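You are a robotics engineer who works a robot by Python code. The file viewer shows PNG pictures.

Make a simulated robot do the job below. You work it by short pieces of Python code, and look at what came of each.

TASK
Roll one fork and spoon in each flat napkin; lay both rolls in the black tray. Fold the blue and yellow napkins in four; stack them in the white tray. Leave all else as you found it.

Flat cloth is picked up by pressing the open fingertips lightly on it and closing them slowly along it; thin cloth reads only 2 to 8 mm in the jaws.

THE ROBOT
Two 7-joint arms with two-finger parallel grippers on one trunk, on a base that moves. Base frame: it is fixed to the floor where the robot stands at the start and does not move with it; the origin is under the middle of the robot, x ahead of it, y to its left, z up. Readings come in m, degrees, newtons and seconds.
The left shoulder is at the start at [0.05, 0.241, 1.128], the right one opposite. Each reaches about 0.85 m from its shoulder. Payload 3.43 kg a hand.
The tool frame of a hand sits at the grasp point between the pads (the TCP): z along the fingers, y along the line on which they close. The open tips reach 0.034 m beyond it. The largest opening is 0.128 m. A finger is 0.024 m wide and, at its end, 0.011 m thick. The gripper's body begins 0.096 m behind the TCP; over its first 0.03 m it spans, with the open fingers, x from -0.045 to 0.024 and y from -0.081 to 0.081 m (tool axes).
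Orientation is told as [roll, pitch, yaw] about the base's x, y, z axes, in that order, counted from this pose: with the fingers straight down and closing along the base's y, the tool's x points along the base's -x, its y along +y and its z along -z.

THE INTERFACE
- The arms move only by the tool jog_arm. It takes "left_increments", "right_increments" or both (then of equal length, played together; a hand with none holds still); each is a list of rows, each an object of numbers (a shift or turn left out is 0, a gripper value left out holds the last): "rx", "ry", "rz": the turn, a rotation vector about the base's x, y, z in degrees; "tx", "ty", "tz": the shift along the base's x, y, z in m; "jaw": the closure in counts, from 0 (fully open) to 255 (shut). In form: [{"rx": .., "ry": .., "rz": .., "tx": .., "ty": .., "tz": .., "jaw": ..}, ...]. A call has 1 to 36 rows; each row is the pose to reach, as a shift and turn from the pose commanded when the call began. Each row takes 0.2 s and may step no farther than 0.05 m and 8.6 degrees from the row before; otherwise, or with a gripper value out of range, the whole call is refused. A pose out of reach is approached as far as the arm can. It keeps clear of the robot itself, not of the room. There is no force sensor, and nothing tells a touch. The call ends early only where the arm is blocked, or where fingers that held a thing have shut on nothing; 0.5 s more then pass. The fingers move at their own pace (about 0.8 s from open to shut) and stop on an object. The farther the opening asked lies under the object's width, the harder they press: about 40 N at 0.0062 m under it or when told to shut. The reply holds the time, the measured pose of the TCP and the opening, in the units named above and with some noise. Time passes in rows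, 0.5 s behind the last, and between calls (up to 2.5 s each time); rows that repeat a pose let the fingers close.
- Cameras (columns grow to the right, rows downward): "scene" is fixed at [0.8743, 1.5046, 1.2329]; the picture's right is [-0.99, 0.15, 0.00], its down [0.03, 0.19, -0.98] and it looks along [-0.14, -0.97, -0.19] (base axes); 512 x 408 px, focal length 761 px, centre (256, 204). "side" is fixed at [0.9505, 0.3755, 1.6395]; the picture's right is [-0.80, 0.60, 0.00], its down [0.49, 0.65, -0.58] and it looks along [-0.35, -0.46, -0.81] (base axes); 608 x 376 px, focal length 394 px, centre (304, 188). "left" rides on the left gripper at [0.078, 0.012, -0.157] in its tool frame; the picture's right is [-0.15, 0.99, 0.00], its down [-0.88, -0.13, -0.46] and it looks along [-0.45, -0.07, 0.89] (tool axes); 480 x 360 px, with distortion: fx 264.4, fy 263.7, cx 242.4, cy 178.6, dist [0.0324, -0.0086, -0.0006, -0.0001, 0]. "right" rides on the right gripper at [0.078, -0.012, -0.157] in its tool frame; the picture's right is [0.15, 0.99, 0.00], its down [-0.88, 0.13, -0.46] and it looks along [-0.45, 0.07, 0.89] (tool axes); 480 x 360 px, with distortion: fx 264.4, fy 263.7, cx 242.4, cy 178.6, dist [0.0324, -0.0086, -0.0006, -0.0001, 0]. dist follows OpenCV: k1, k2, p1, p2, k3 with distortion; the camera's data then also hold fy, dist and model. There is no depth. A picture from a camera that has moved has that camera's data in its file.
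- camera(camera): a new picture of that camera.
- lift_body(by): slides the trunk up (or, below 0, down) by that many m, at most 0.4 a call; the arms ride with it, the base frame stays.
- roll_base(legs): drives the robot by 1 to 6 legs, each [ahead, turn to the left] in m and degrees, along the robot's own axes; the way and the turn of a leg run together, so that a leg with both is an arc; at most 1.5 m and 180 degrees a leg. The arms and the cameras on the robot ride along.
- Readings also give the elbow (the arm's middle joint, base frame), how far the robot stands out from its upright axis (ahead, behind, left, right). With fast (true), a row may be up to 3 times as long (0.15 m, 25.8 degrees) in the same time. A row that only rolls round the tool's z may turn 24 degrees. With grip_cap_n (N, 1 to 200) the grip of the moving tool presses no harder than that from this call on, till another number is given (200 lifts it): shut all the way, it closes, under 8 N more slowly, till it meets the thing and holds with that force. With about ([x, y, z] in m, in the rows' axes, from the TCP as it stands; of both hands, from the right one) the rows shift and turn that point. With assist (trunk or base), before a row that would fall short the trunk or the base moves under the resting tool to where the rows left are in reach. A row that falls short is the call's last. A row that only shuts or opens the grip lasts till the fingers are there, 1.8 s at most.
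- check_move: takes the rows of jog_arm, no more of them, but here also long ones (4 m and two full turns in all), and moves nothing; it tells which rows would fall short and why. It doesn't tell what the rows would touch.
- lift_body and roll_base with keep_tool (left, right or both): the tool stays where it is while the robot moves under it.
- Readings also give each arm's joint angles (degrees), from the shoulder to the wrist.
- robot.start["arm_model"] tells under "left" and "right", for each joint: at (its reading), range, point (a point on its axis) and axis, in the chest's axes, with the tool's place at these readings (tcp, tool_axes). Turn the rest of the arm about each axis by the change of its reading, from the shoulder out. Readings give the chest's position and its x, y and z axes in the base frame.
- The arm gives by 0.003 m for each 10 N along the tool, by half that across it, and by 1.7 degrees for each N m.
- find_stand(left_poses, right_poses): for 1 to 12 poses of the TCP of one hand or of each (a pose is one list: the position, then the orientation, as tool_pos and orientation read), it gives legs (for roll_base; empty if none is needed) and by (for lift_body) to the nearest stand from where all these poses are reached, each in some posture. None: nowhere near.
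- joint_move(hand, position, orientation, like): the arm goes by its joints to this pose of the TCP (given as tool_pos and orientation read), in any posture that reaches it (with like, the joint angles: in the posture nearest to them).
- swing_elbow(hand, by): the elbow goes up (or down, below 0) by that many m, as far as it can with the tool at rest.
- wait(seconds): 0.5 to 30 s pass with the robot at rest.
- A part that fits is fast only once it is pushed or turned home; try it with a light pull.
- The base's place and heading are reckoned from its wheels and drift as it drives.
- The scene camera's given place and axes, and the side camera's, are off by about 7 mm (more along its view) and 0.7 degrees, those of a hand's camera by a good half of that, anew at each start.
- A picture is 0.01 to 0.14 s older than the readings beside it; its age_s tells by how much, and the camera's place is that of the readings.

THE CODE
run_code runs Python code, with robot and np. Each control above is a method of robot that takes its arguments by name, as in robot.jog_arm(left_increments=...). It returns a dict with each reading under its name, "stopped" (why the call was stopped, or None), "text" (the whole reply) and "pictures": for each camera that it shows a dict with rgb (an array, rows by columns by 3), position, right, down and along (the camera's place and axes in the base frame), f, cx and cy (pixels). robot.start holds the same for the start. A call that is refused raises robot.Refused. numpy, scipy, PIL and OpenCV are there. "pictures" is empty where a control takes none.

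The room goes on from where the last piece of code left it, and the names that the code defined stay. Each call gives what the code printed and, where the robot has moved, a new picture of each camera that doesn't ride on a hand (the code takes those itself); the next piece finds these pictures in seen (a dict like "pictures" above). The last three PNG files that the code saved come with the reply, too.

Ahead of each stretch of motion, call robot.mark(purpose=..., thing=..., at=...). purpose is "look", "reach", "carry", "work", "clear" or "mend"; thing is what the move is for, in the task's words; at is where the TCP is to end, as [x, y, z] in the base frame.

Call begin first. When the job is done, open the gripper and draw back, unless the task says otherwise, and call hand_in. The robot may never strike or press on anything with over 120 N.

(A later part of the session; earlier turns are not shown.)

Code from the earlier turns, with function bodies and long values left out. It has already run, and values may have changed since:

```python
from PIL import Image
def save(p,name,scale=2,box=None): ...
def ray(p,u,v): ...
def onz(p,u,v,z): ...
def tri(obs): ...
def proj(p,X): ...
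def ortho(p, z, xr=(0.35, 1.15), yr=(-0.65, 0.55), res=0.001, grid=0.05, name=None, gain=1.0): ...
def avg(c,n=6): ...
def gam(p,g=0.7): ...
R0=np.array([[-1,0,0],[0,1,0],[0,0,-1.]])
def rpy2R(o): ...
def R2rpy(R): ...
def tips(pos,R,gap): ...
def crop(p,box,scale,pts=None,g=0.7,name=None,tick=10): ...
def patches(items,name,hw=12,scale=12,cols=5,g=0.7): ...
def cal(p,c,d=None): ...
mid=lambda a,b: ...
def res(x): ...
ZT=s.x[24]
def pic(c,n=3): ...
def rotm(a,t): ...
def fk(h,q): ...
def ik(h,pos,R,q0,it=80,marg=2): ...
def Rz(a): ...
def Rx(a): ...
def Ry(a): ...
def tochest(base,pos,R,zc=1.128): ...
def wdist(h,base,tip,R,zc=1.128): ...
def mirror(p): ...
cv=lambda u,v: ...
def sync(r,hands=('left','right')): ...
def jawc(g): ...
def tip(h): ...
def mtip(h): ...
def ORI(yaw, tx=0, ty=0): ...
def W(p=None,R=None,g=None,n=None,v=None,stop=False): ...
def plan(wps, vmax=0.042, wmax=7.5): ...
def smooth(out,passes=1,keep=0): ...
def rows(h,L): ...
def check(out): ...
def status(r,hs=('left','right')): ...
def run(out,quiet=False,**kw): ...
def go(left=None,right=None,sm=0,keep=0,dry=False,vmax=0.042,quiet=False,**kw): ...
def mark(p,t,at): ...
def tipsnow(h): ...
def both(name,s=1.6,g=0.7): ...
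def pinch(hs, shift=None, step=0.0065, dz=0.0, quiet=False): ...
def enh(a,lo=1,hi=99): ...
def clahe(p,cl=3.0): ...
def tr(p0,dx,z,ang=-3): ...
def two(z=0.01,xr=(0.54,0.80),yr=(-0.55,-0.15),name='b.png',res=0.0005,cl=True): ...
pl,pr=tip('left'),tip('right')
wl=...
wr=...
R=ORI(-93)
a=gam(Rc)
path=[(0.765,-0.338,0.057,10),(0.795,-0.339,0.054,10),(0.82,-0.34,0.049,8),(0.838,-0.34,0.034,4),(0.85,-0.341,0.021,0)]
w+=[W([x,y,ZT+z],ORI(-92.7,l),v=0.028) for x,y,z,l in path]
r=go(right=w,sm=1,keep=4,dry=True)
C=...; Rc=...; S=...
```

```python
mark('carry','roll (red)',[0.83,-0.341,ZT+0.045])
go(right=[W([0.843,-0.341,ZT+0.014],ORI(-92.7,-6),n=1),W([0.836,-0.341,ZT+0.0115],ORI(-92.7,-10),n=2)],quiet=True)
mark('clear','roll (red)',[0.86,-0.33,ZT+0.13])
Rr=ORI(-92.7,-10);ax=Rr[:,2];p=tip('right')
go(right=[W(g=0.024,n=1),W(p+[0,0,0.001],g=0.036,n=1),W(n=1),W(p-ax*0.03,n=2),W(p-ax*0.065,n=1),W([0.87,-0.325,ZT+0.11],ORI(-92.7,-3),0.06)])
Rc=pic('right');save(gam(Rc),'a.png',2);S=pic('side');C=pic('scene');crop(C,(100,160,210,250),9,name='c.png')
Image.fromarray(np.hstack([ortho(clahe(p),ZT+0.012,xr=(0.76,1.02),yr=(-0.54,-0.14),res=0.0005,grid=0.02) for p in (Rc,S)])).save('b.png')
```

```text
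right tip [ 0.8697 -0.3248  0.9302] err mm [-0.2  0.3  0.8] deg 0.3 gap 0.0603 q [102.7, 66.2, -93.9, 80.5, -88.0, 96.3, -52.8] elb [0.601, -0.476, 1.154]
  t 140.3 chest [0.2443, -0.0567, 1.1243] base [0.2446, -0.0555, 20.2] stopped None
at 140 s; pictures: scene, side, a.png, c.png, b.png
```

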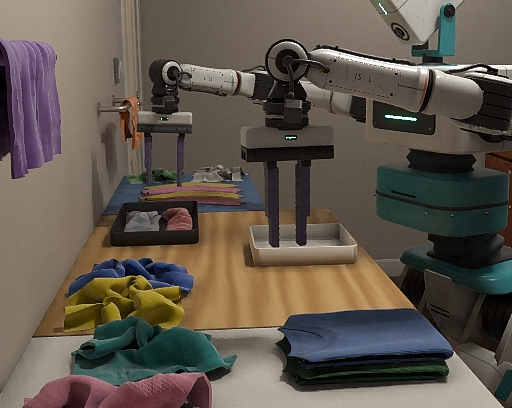

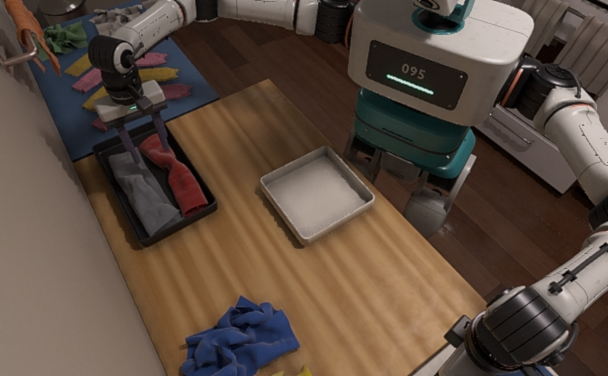

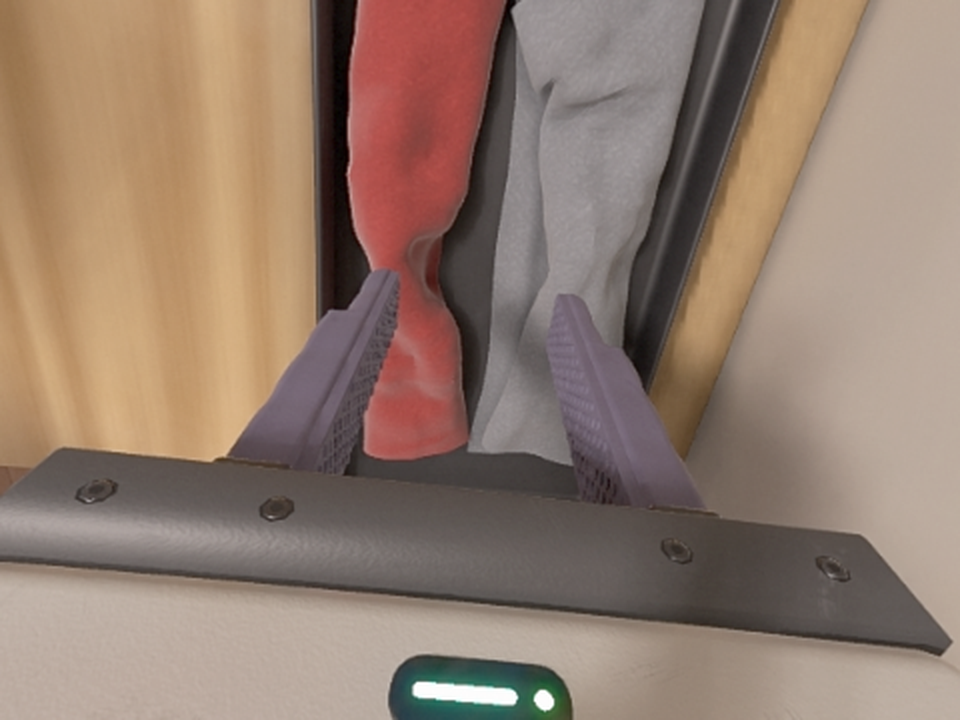

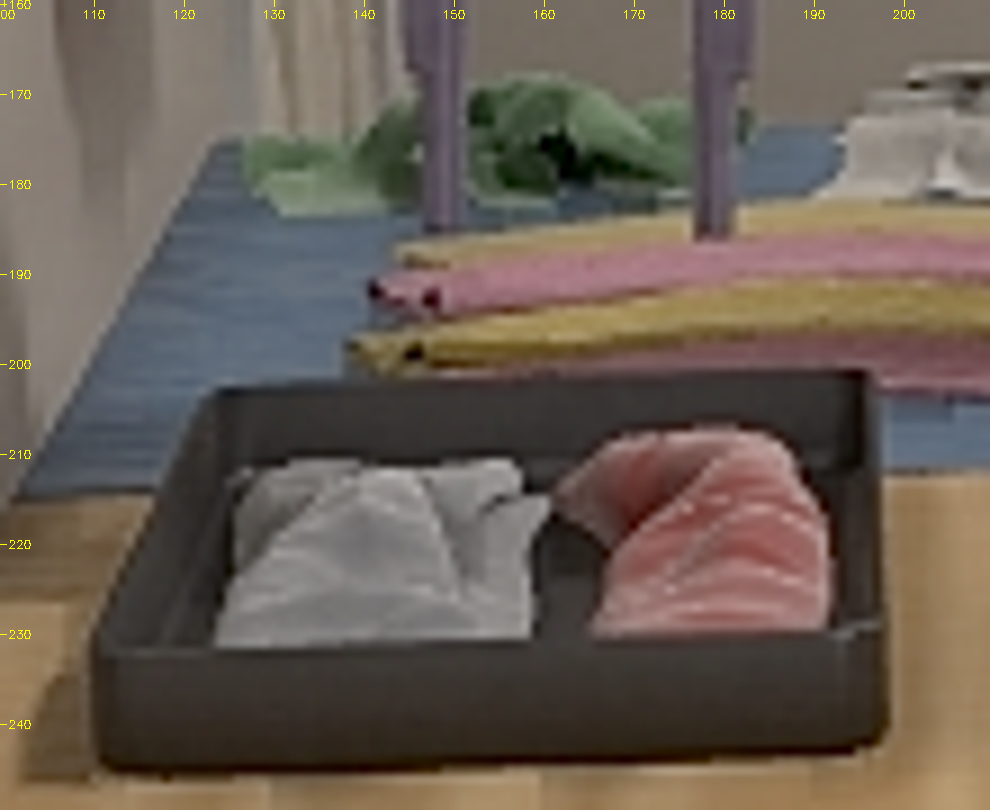

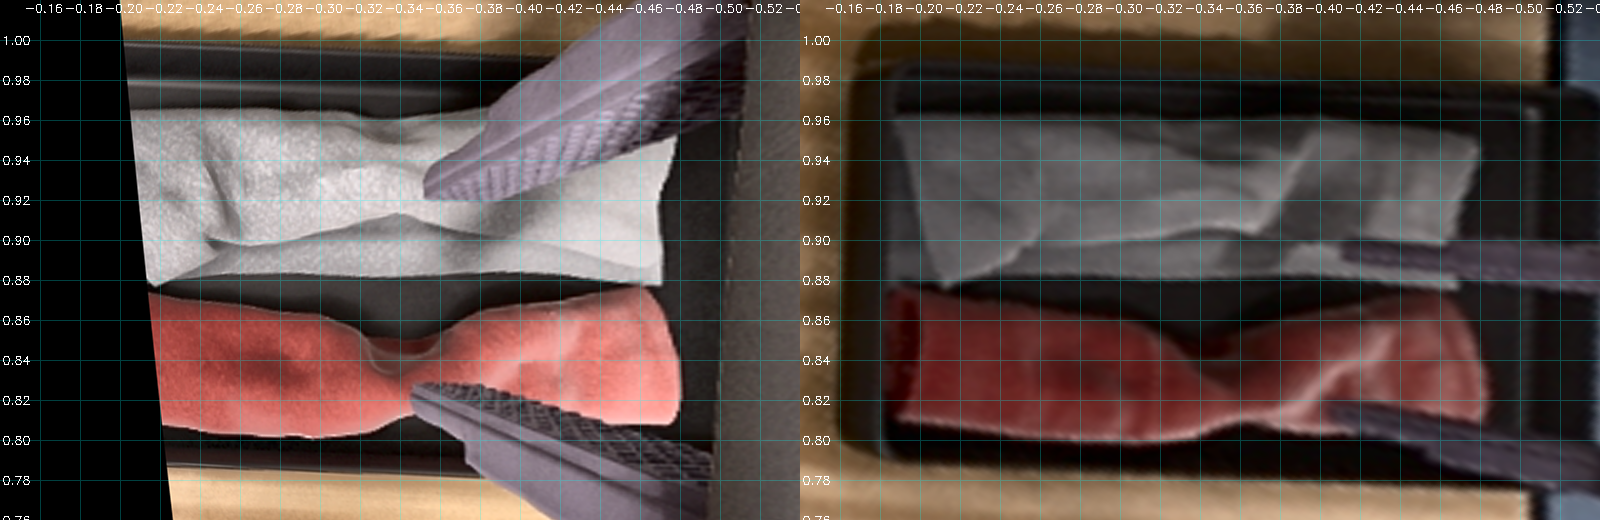

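```python
print(tip('left'), tip('right'))
mark('reach','blue napkin',[0.835,0.205,ZT+0.036])
wl=[W([0.78,0.30,ZT+0.115],ORI(-92,-9,2)),W([0.825,0.235,ZT+0.085],ORI(-93,-11,3),0.03)]
wr=[W([0.86,-0.05,ZT+0.11],ORI(-93,-4,-3),0.035),W([0.862,0.035,ZT+0.085],ORI(-93,-6,-4),0.03)]
r=go(left=wl,right=wr,sm=1,dry=True)
if 'every row' in r['text']:
    go(left=wl,right=wr,sm=1)
    Lc=pic('left',5);Rc=pic('right',5);save(gam(Lc),'a.png',2.6);save(gam(Rc),'b.png',2.6);two(0.01,xr=(0.78,1.08),yr=(0.0,0.40),name='c.png',cl=False)
```

```text
[0.69   0.42   0.9594] [ 0.87   -0.325   0.9294]
check (10 rows): every row is in reach
  left tip [0.8248 0.2347 0.9045] err mm [-0.2 -0.4  0. ] deg 0.1 gap 0.0297 q [91.3, 10.1, -82.7, 49.4, 85.4, -85.3, -73.9] elb [0.485, 0.326, 1.136]
  right tip [0.8614 0.0346 0.9042] err mm [-0.6 -0.3 -0.3] deg 0.2 gap 0.0312 q [97.1, 19.7, -94.1, 63.3, -86.9, 85.4, -23.1] elb [0.682, -0.244, 1.162]
  t 142.8 chest [0.2443, -0.0566, 1.1263] base [0.2446, -0.0555, 20.2] stopped None
at 143 s; pictures: scene, side, a.png, b.png, c.png
```

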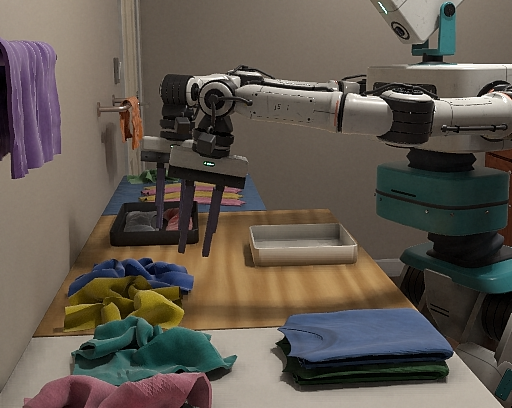

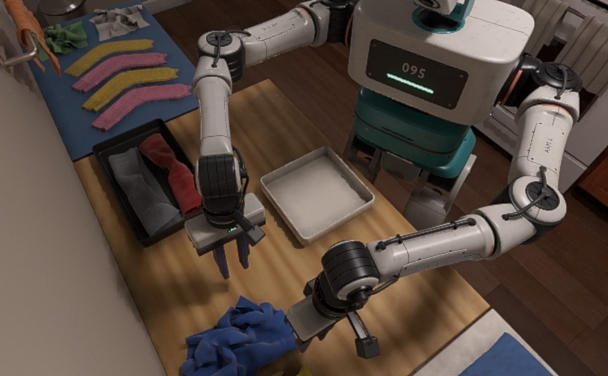

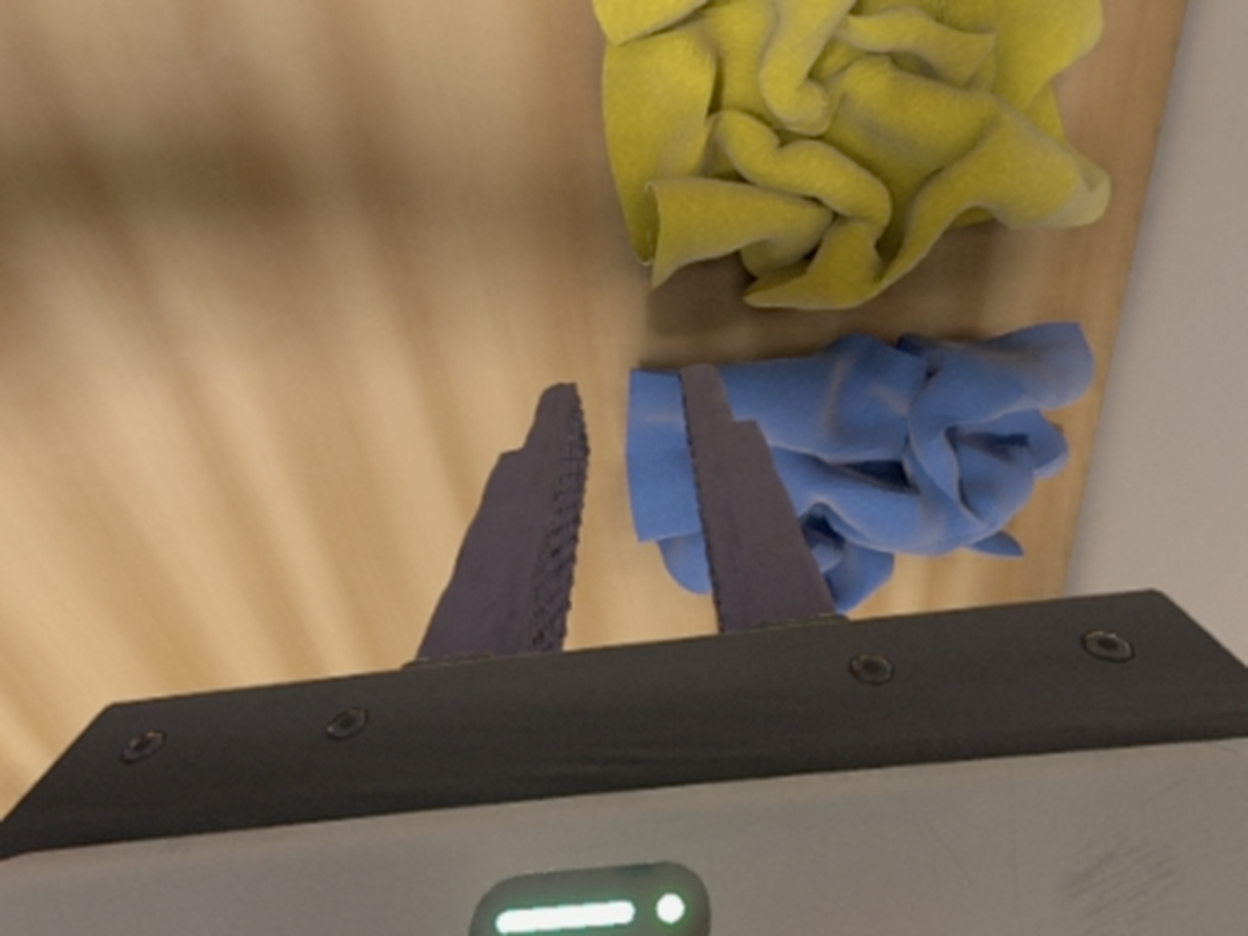

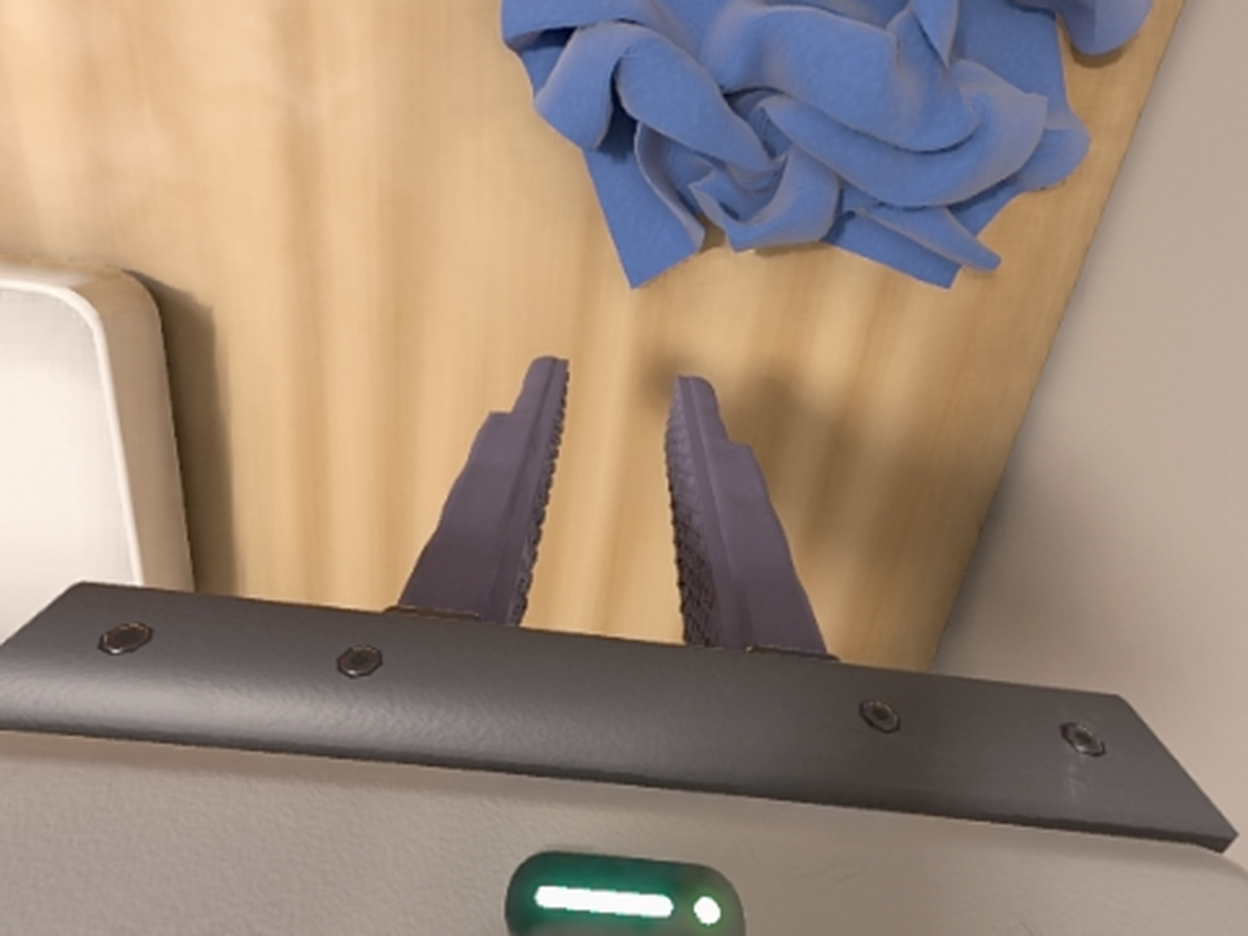

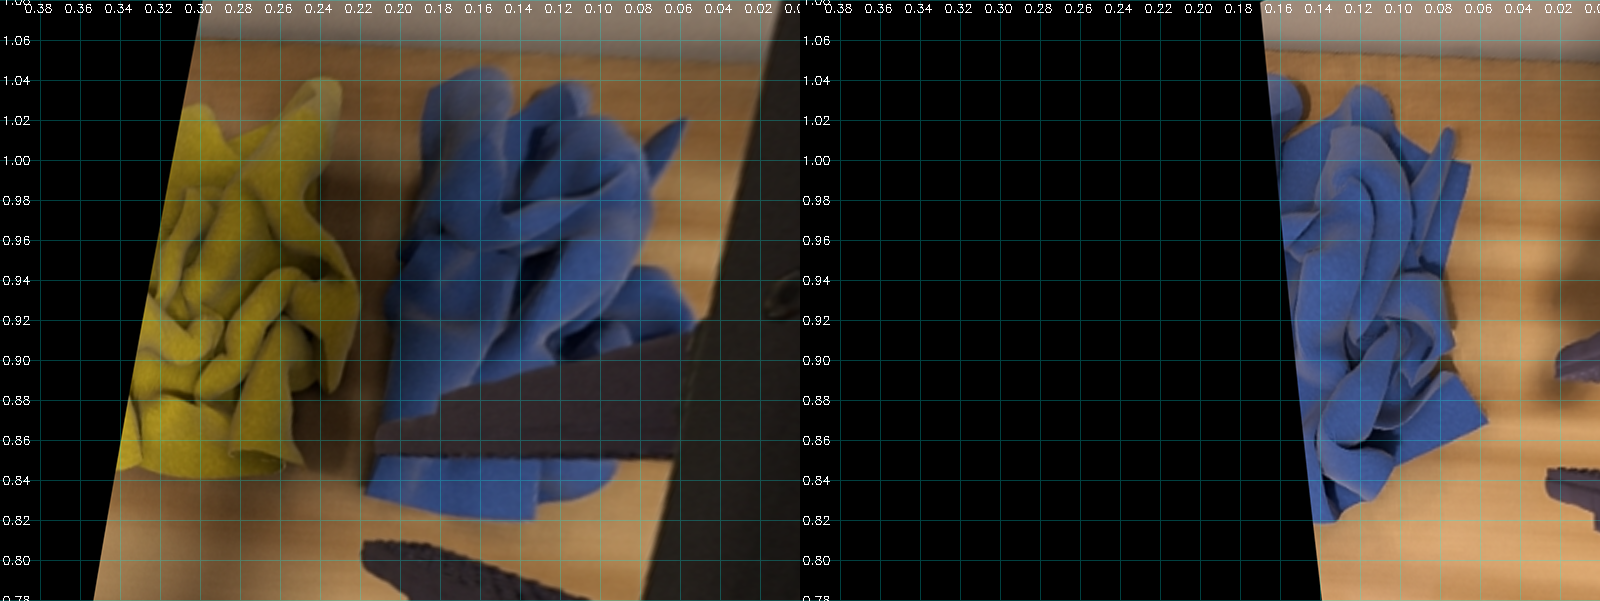

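```python
mark('reach','blue napkin',[0.866,0.073,ZT+0.034])
wl=[W([0.835,0.262,ZT+0.075],ORI(-9,-11,0),0.026)]
wr=[W([0.864,0.066,ZT+0.06],ORI(25,-1,-1),0.026)]
r=go(left=wl+[W()],right=wr+[W([0.866,0.073,ZT],ORI(25))],dry=True)
if 'every row' in r['text']:
    go(left=wl,right=wr)
    Lc=pic('left',4);Rc=pic('right',4);save(np.hstack([gam(Lc),gam(Rc)]),'a.png',1.7)
    Image.fromarray(np.hstack([ortho(Lc,ZT+0.012,xr=(0.78,0.94),yr=(0.12,0.30),res=0.00025,grid=0.02,gain=1.5),ortho(Rc,ZT+0.003,xr=(0.78,0.94),yr=(0.0,0.18),res=0.00025,grid=0.02,gain=1.2)])).save('b.png')
```

```text
check (18 rows): every row is in reach
  left tip [0.8347 0.2617 0.8945] err mm [-0.2 -0.4  0.1] deg 0.2 gap 0.0267 q [90.6, 8.2, -82.4, 43.3, 81.9, -85.2, 5.5] elb [0.49, 0.317, 1.132]
  right tip [0.8637 0.0662 0.8796] err mm [-0.3  0.3  0.2] deg 0.2 gap 0.0252 q [93.3, 6.4, -92.5, 41.1, -86.5, 89.7, -150.3] elb [0.67, -0.172, 1.143]
  t 146.6 chest [0.2443, -0.0567, 1.1256] base [0.2446, -0.0555, 20.2] stopped None
at 147 s; pictures: scene, side, a.png, b.png
```

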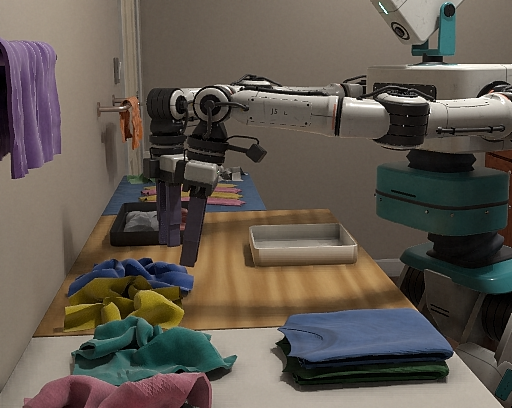

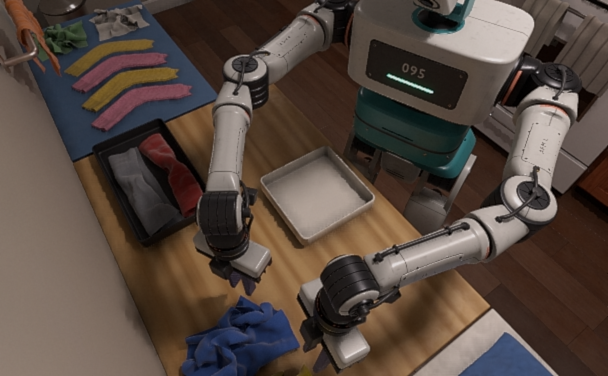

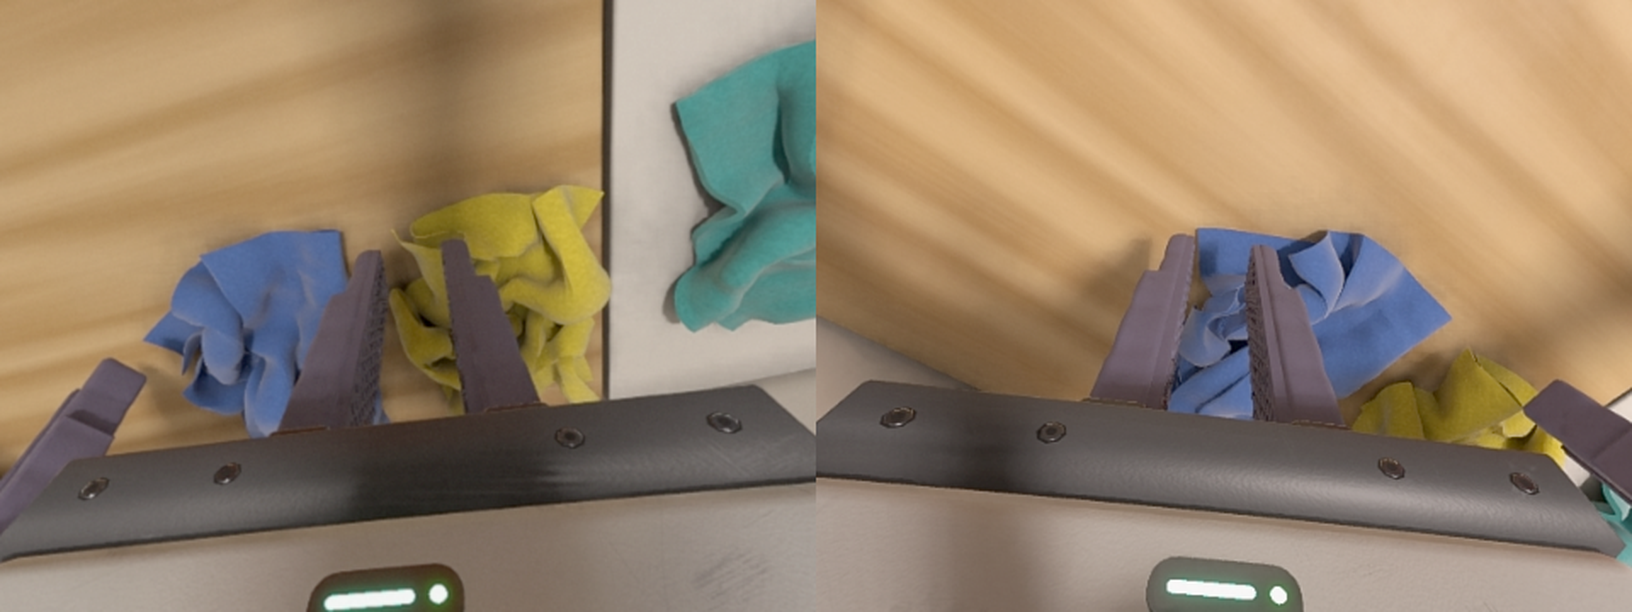

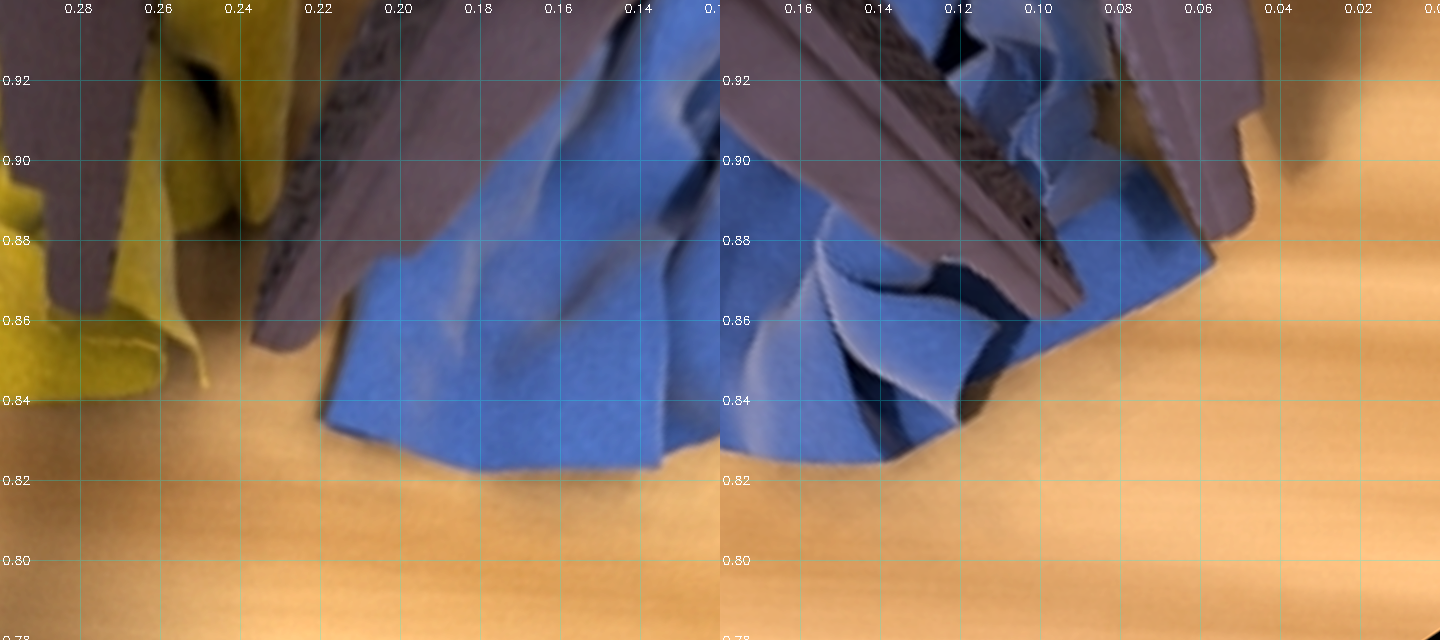

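```python
R=ORI(25.5);e1=np.array([-0.43,0.90,0])
go(right=[W([0.868,0.074,ZT+0.014],R,n=2),W([0.869,0.075,ZT+0.0002],n=2)],grip_cap_n=200)
Rc=pic('right');a=crop(Rc,(170,90,330,220),5)
mark('work','blue napkin',[0.866,0.081,ZT+0.034])
pinch(['right'],{'right':e1*0.007})
Rc=pic('right');Image.fromarray(np.hstack([a,crop(Rc,(170,90,330,220),5)])).save('a.png')
```

```text
right tip [0.8688 0.0745 0.8211] err mm [-0.2 -0.6  1.5] deg 0.2 gap 0.0252 q [87.6, 0.0, -93.9, 29.0, -87.6, 85.8, -156.3] elb [0.658, -0.14, 1.111]
  t 147.8 chest [0.2441, -0.0568, 1.1257] base [0.2446, -0.0555, 20.2] stopped None
  right tip [0.866  0.0806 0.8211] err mm [-0.2 -0.8  1.5] deg 0.4 gap 0.0012 q [87.6, -0.7, -94.0, 29.0, -87.9, 85.7, -155.5] elb [0.657, -0.136, 1.111]
  t 149.6 chest [0.2441, -0.0568, 1.1256] base [0.2446, -0.0555, 20.2] stopped None
at 150 s; pictures: scene, side, a.png
```

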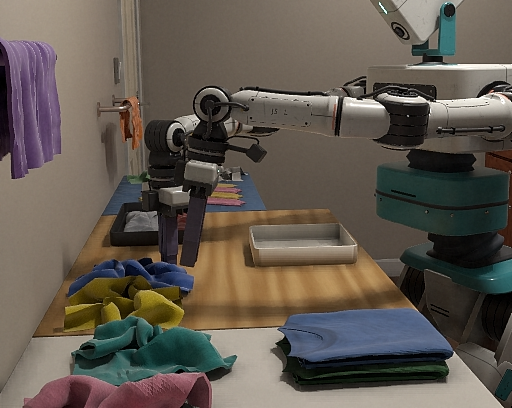

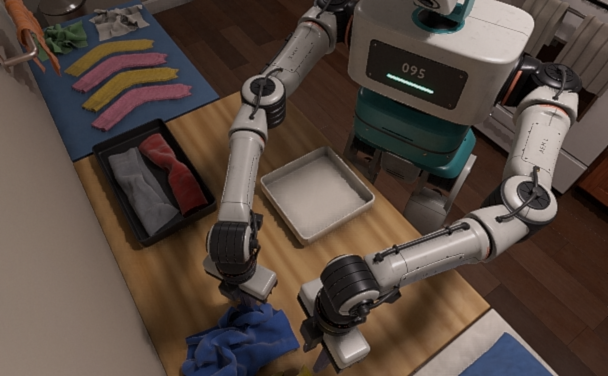

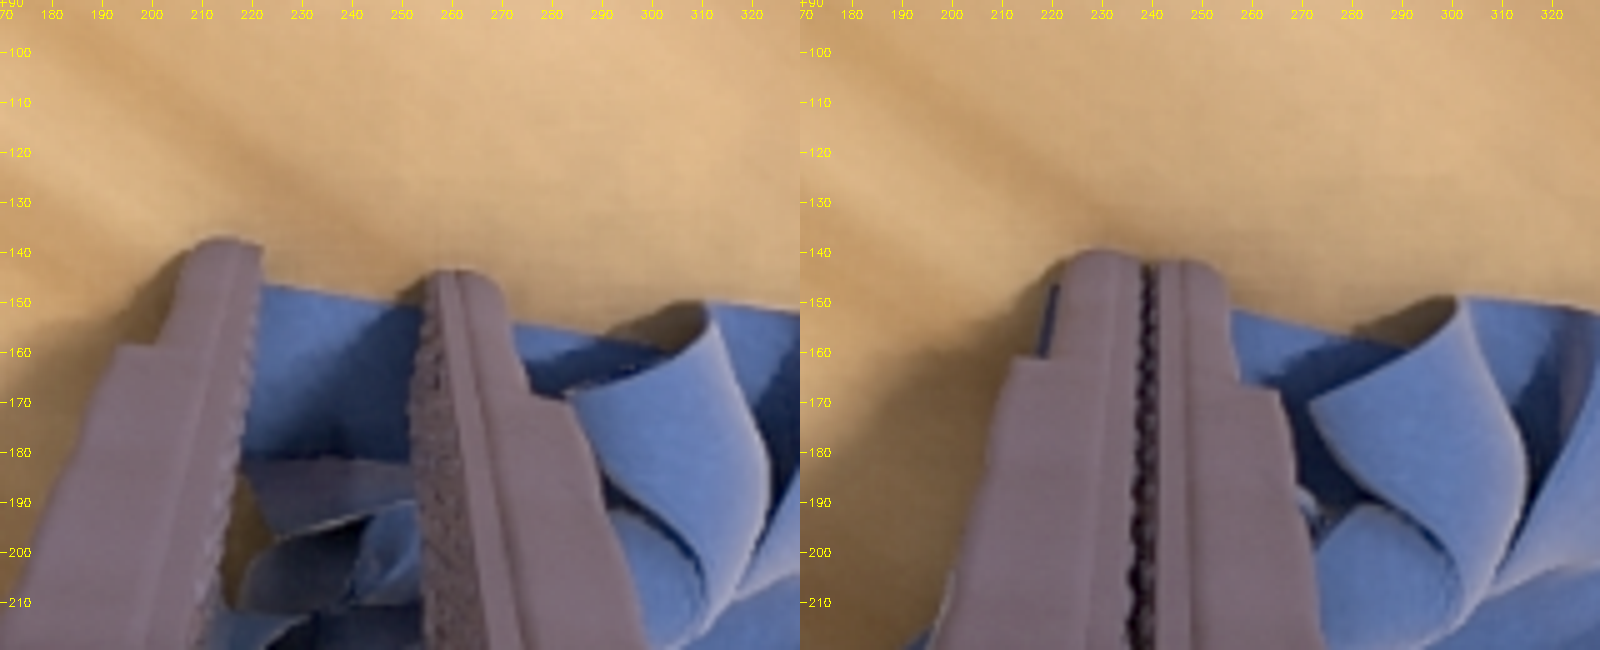

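```python
mark('reach','blue napkin',[0.84,0.196,ZT+0.036])
wl=[W([0.836,0.245,ZT+0.07],n=2),W([0.838,0.20,ZT+0.045],ORI(-12,-9,0),0.028,n=3)]
wr=[W([0.862,0.068,ZT+0.012],ORI(20),n=2),W([0.85,0.035,ZT+0.022],ORI(10,-3,-3),n=3)]
r=go(left=wl+[W([0.843,0.196,ZT+0.002])],right=wr+[W()],dry=True)
if 'every row' in r['text']:
    go(left=wl,right=wr)
    Lc=pic('left',3);Rc=pic('right',3);save(np.hstack([gam(Lc),gam(Rc)]),'a.png',1.7)
    ortho(Lc,ZT+0.011,xr=(0.76,0.94),yr=(0.0,0.30),res=0.00025,grid=0.02,gain=1.5,name='b.png');
```

```text
check (7 rows): every row is in reach
  left tip [0.8379 0.1998 0.8644] err mm [-0.2 -0.2 -0. ] deg 0.2 gap 0.0267 q [88.6, 0.4, -84.6, 39.5, 82.1, -83.7, 7.0] elb [0.505, 0.278, 1.121]
  right tip [0.8493 0.0351 0.8411] err mm [-0.7  0.1 -0.4] deg 0.2 gap 0.0 q [90.3, 18.9, -93.8, 62.3, -89.4, 82.8, -126.4] elb [0.684, -0.238, 1.126]
  t 151.3 chest [0.2443, -0.0568, 1.1264] base [0.2446, -0.0555, 20.2] stopped None
at 151 s; pictures: scene, side, a.png, b.png
```

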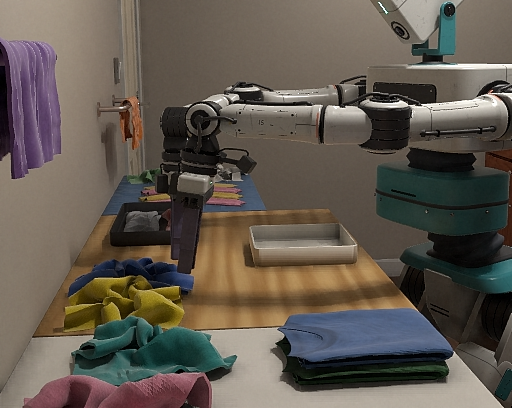

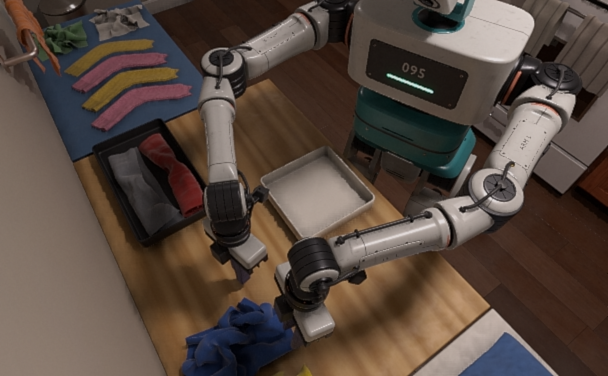

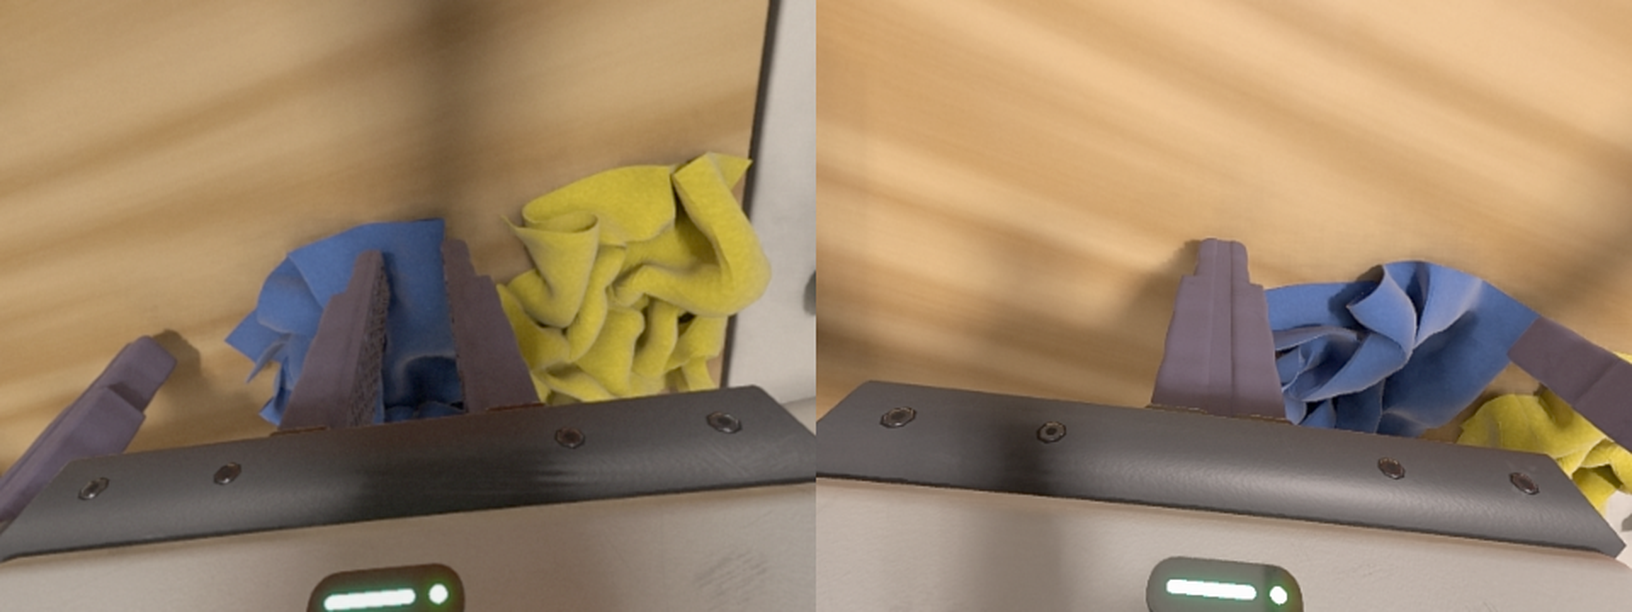

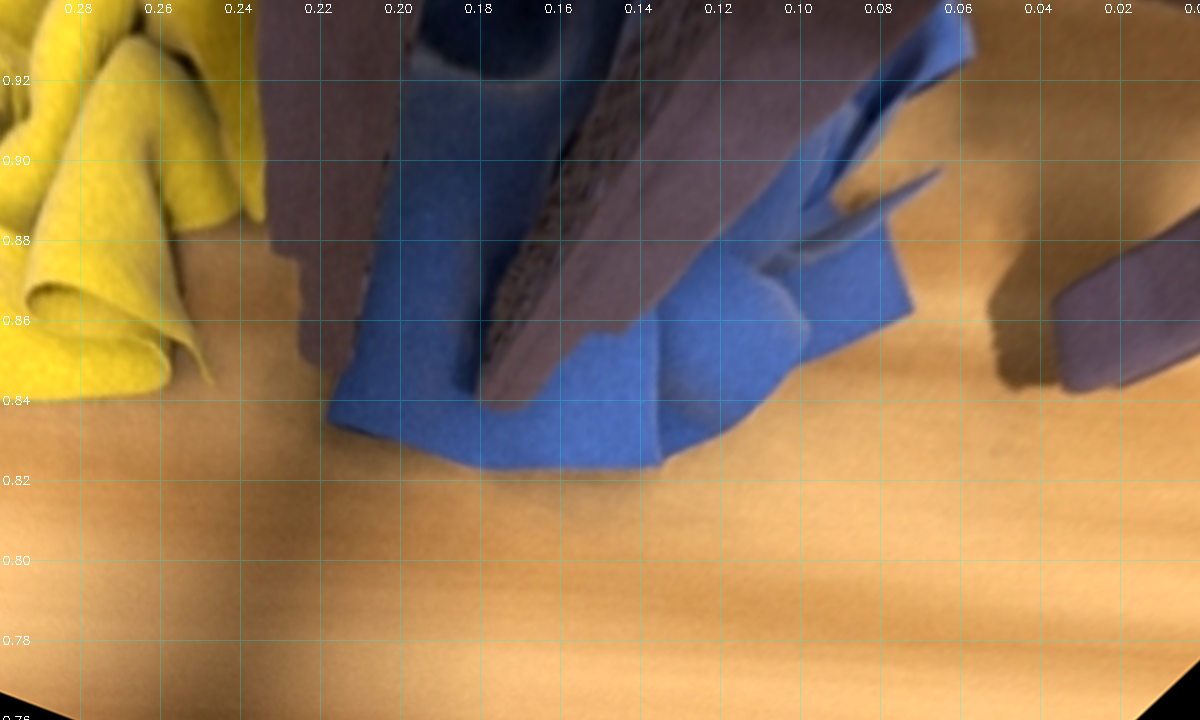

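```python
def LEAN(yaw,a):
    # lean by a degrees toward the camera's side, about the closing axis
    return Rz(yaw)@Ry(-a)@R0
mark('reach','blue napkin',[0.841,0.189,ZT+0.035])
R=LEAN(-15,8);e1=np.array([-0.259,-0.966,0])
wl=[W([0.844,0.189,ZT+0.018],R,0.037,n=2),W([0.845,0.188,ZT+0.0008],n=3)]
wr=[W([0.85,0.025,ZT+0.04],ORI(12,-3,-4),0.036,n=2),W(n=3)]
r=go(left=wl,right=wr,dry=True)
if 'every row' in r['text']:
    go(left=wl,right=wr)
    Lc=pic('left');a=crop(Lc,(170,90,330,220),5)
    mark('work','blue napkin',[0.839,0.182,ZT+0.035])
    pinch(['left'],{'left':e1*0.006})
    Lc=pic('left');Image.fromarray(np.hstack([a,crop(Lc,(170,90,330,220),5)])).save('a.png')
```

```text
check (5 rows): every row is in reach
  left tip [0.8452 0.1879 0.8228] err mm [ 0.2 -0.2  2.6] deg 0.2 gap 0.0369 q [84.8, -6.1, -83.7, 26.9, 81.7, -80.5, -2.5] elb [0.512, 0.243, 1.101]
  right tip [0.8496 0.0249 0.8603] err mm [-0.4 -0.1  0.9] deg 0.2 gap 0.036 q [91.8, 21.7, -92.8, 65.3, -88.6, 83.8, -128.1] elb [0.685, -0.254, 1.135]
  t 152.7 chest [0.2437, -0.0568, 1.1266] base [0.2446, -0.0555, 20.2] stopped None
  left tip [0.8438 0.1837 0.823 ] err mm [0.2 1.4 2.8] deg 0.4 gap 0.003 q [84.6, -5.2, -83.6, 29.6, 81.2, -80.5, -0.4] elb [0.511, 0.248, 1.1]
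  t 154.8 chest [0.2439, -0.0568, 1.1264] base [0.2447, -0.0555, 20.2] stopped None
at 155 s; pictures: scene, side, a.png
```

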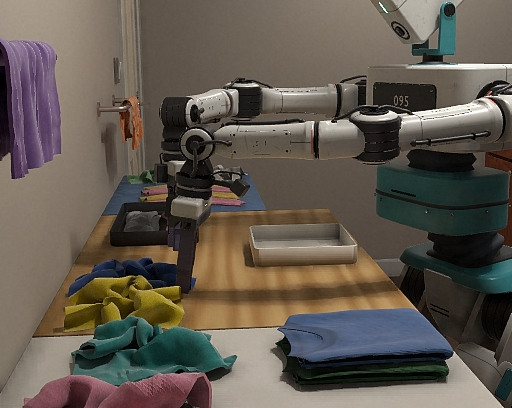

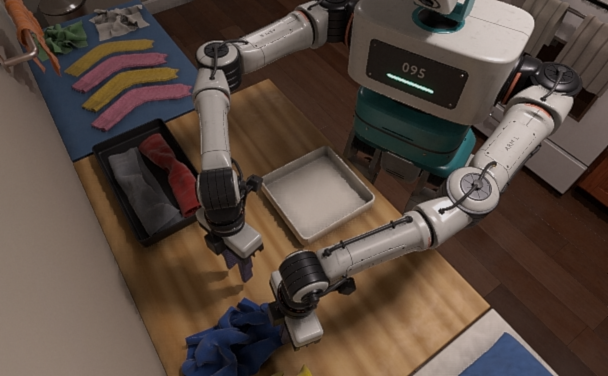

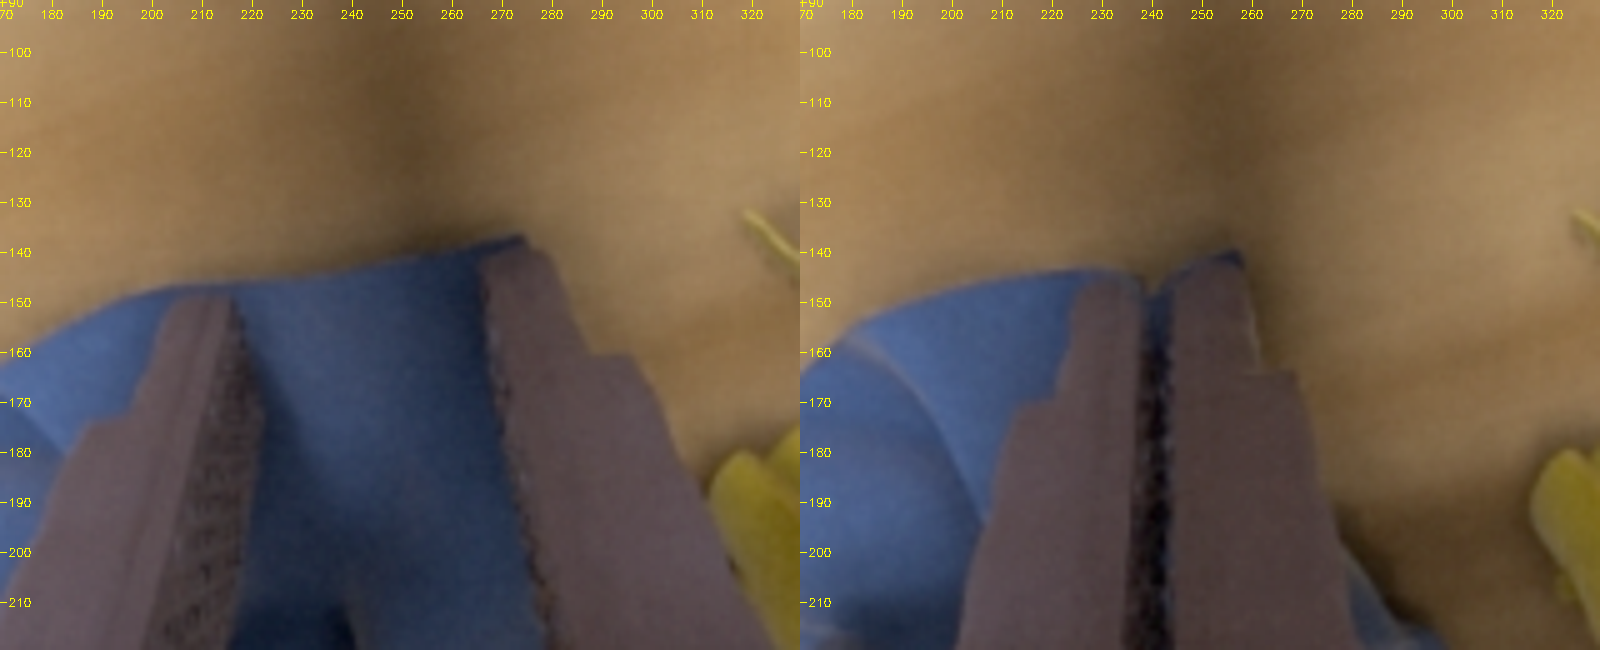

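```python
mark('work','blue napkin',[0.775,0.245,ZT+0.09])
go(left=[W([0.835,0.187,ZT+0.02],n=2),W([0.805,0.21,ZT+0.045],LEAN(-8,6),n=2),W([0.78,0.245,ZT+0.055],LEAN(0,4),n=2)])
Lc=pic('left',3);Rc=pic('right',3);save(np.hstack([gam(Lc),gam(Rc)]),'a.png',1.7);S=pic('side');crop(S,(170,270,340,376),7,name='c.png',g=0.6)
two(0.005,xr=(0.74,0.98),yr=(0.0,0.30),res=0.0004,cl=False)
```

```text
left tip [0.7802 0.2448 0.8744] err mm [ 0.2 -0.2 -0.1] deg 0.1 gap 0.003 q [89.0, 13.3, -83.9, 56.3, 84.4, -90.6, 22.6] elb [0.477, 0.341, 1.123]
  t 156.5 chest [0.2445, -0.057, 1.1258] base [0.2446, -0.0555, 20.2] stopped None
at 157 s; pictures: scene, side, a.png, c.png, b.png
```

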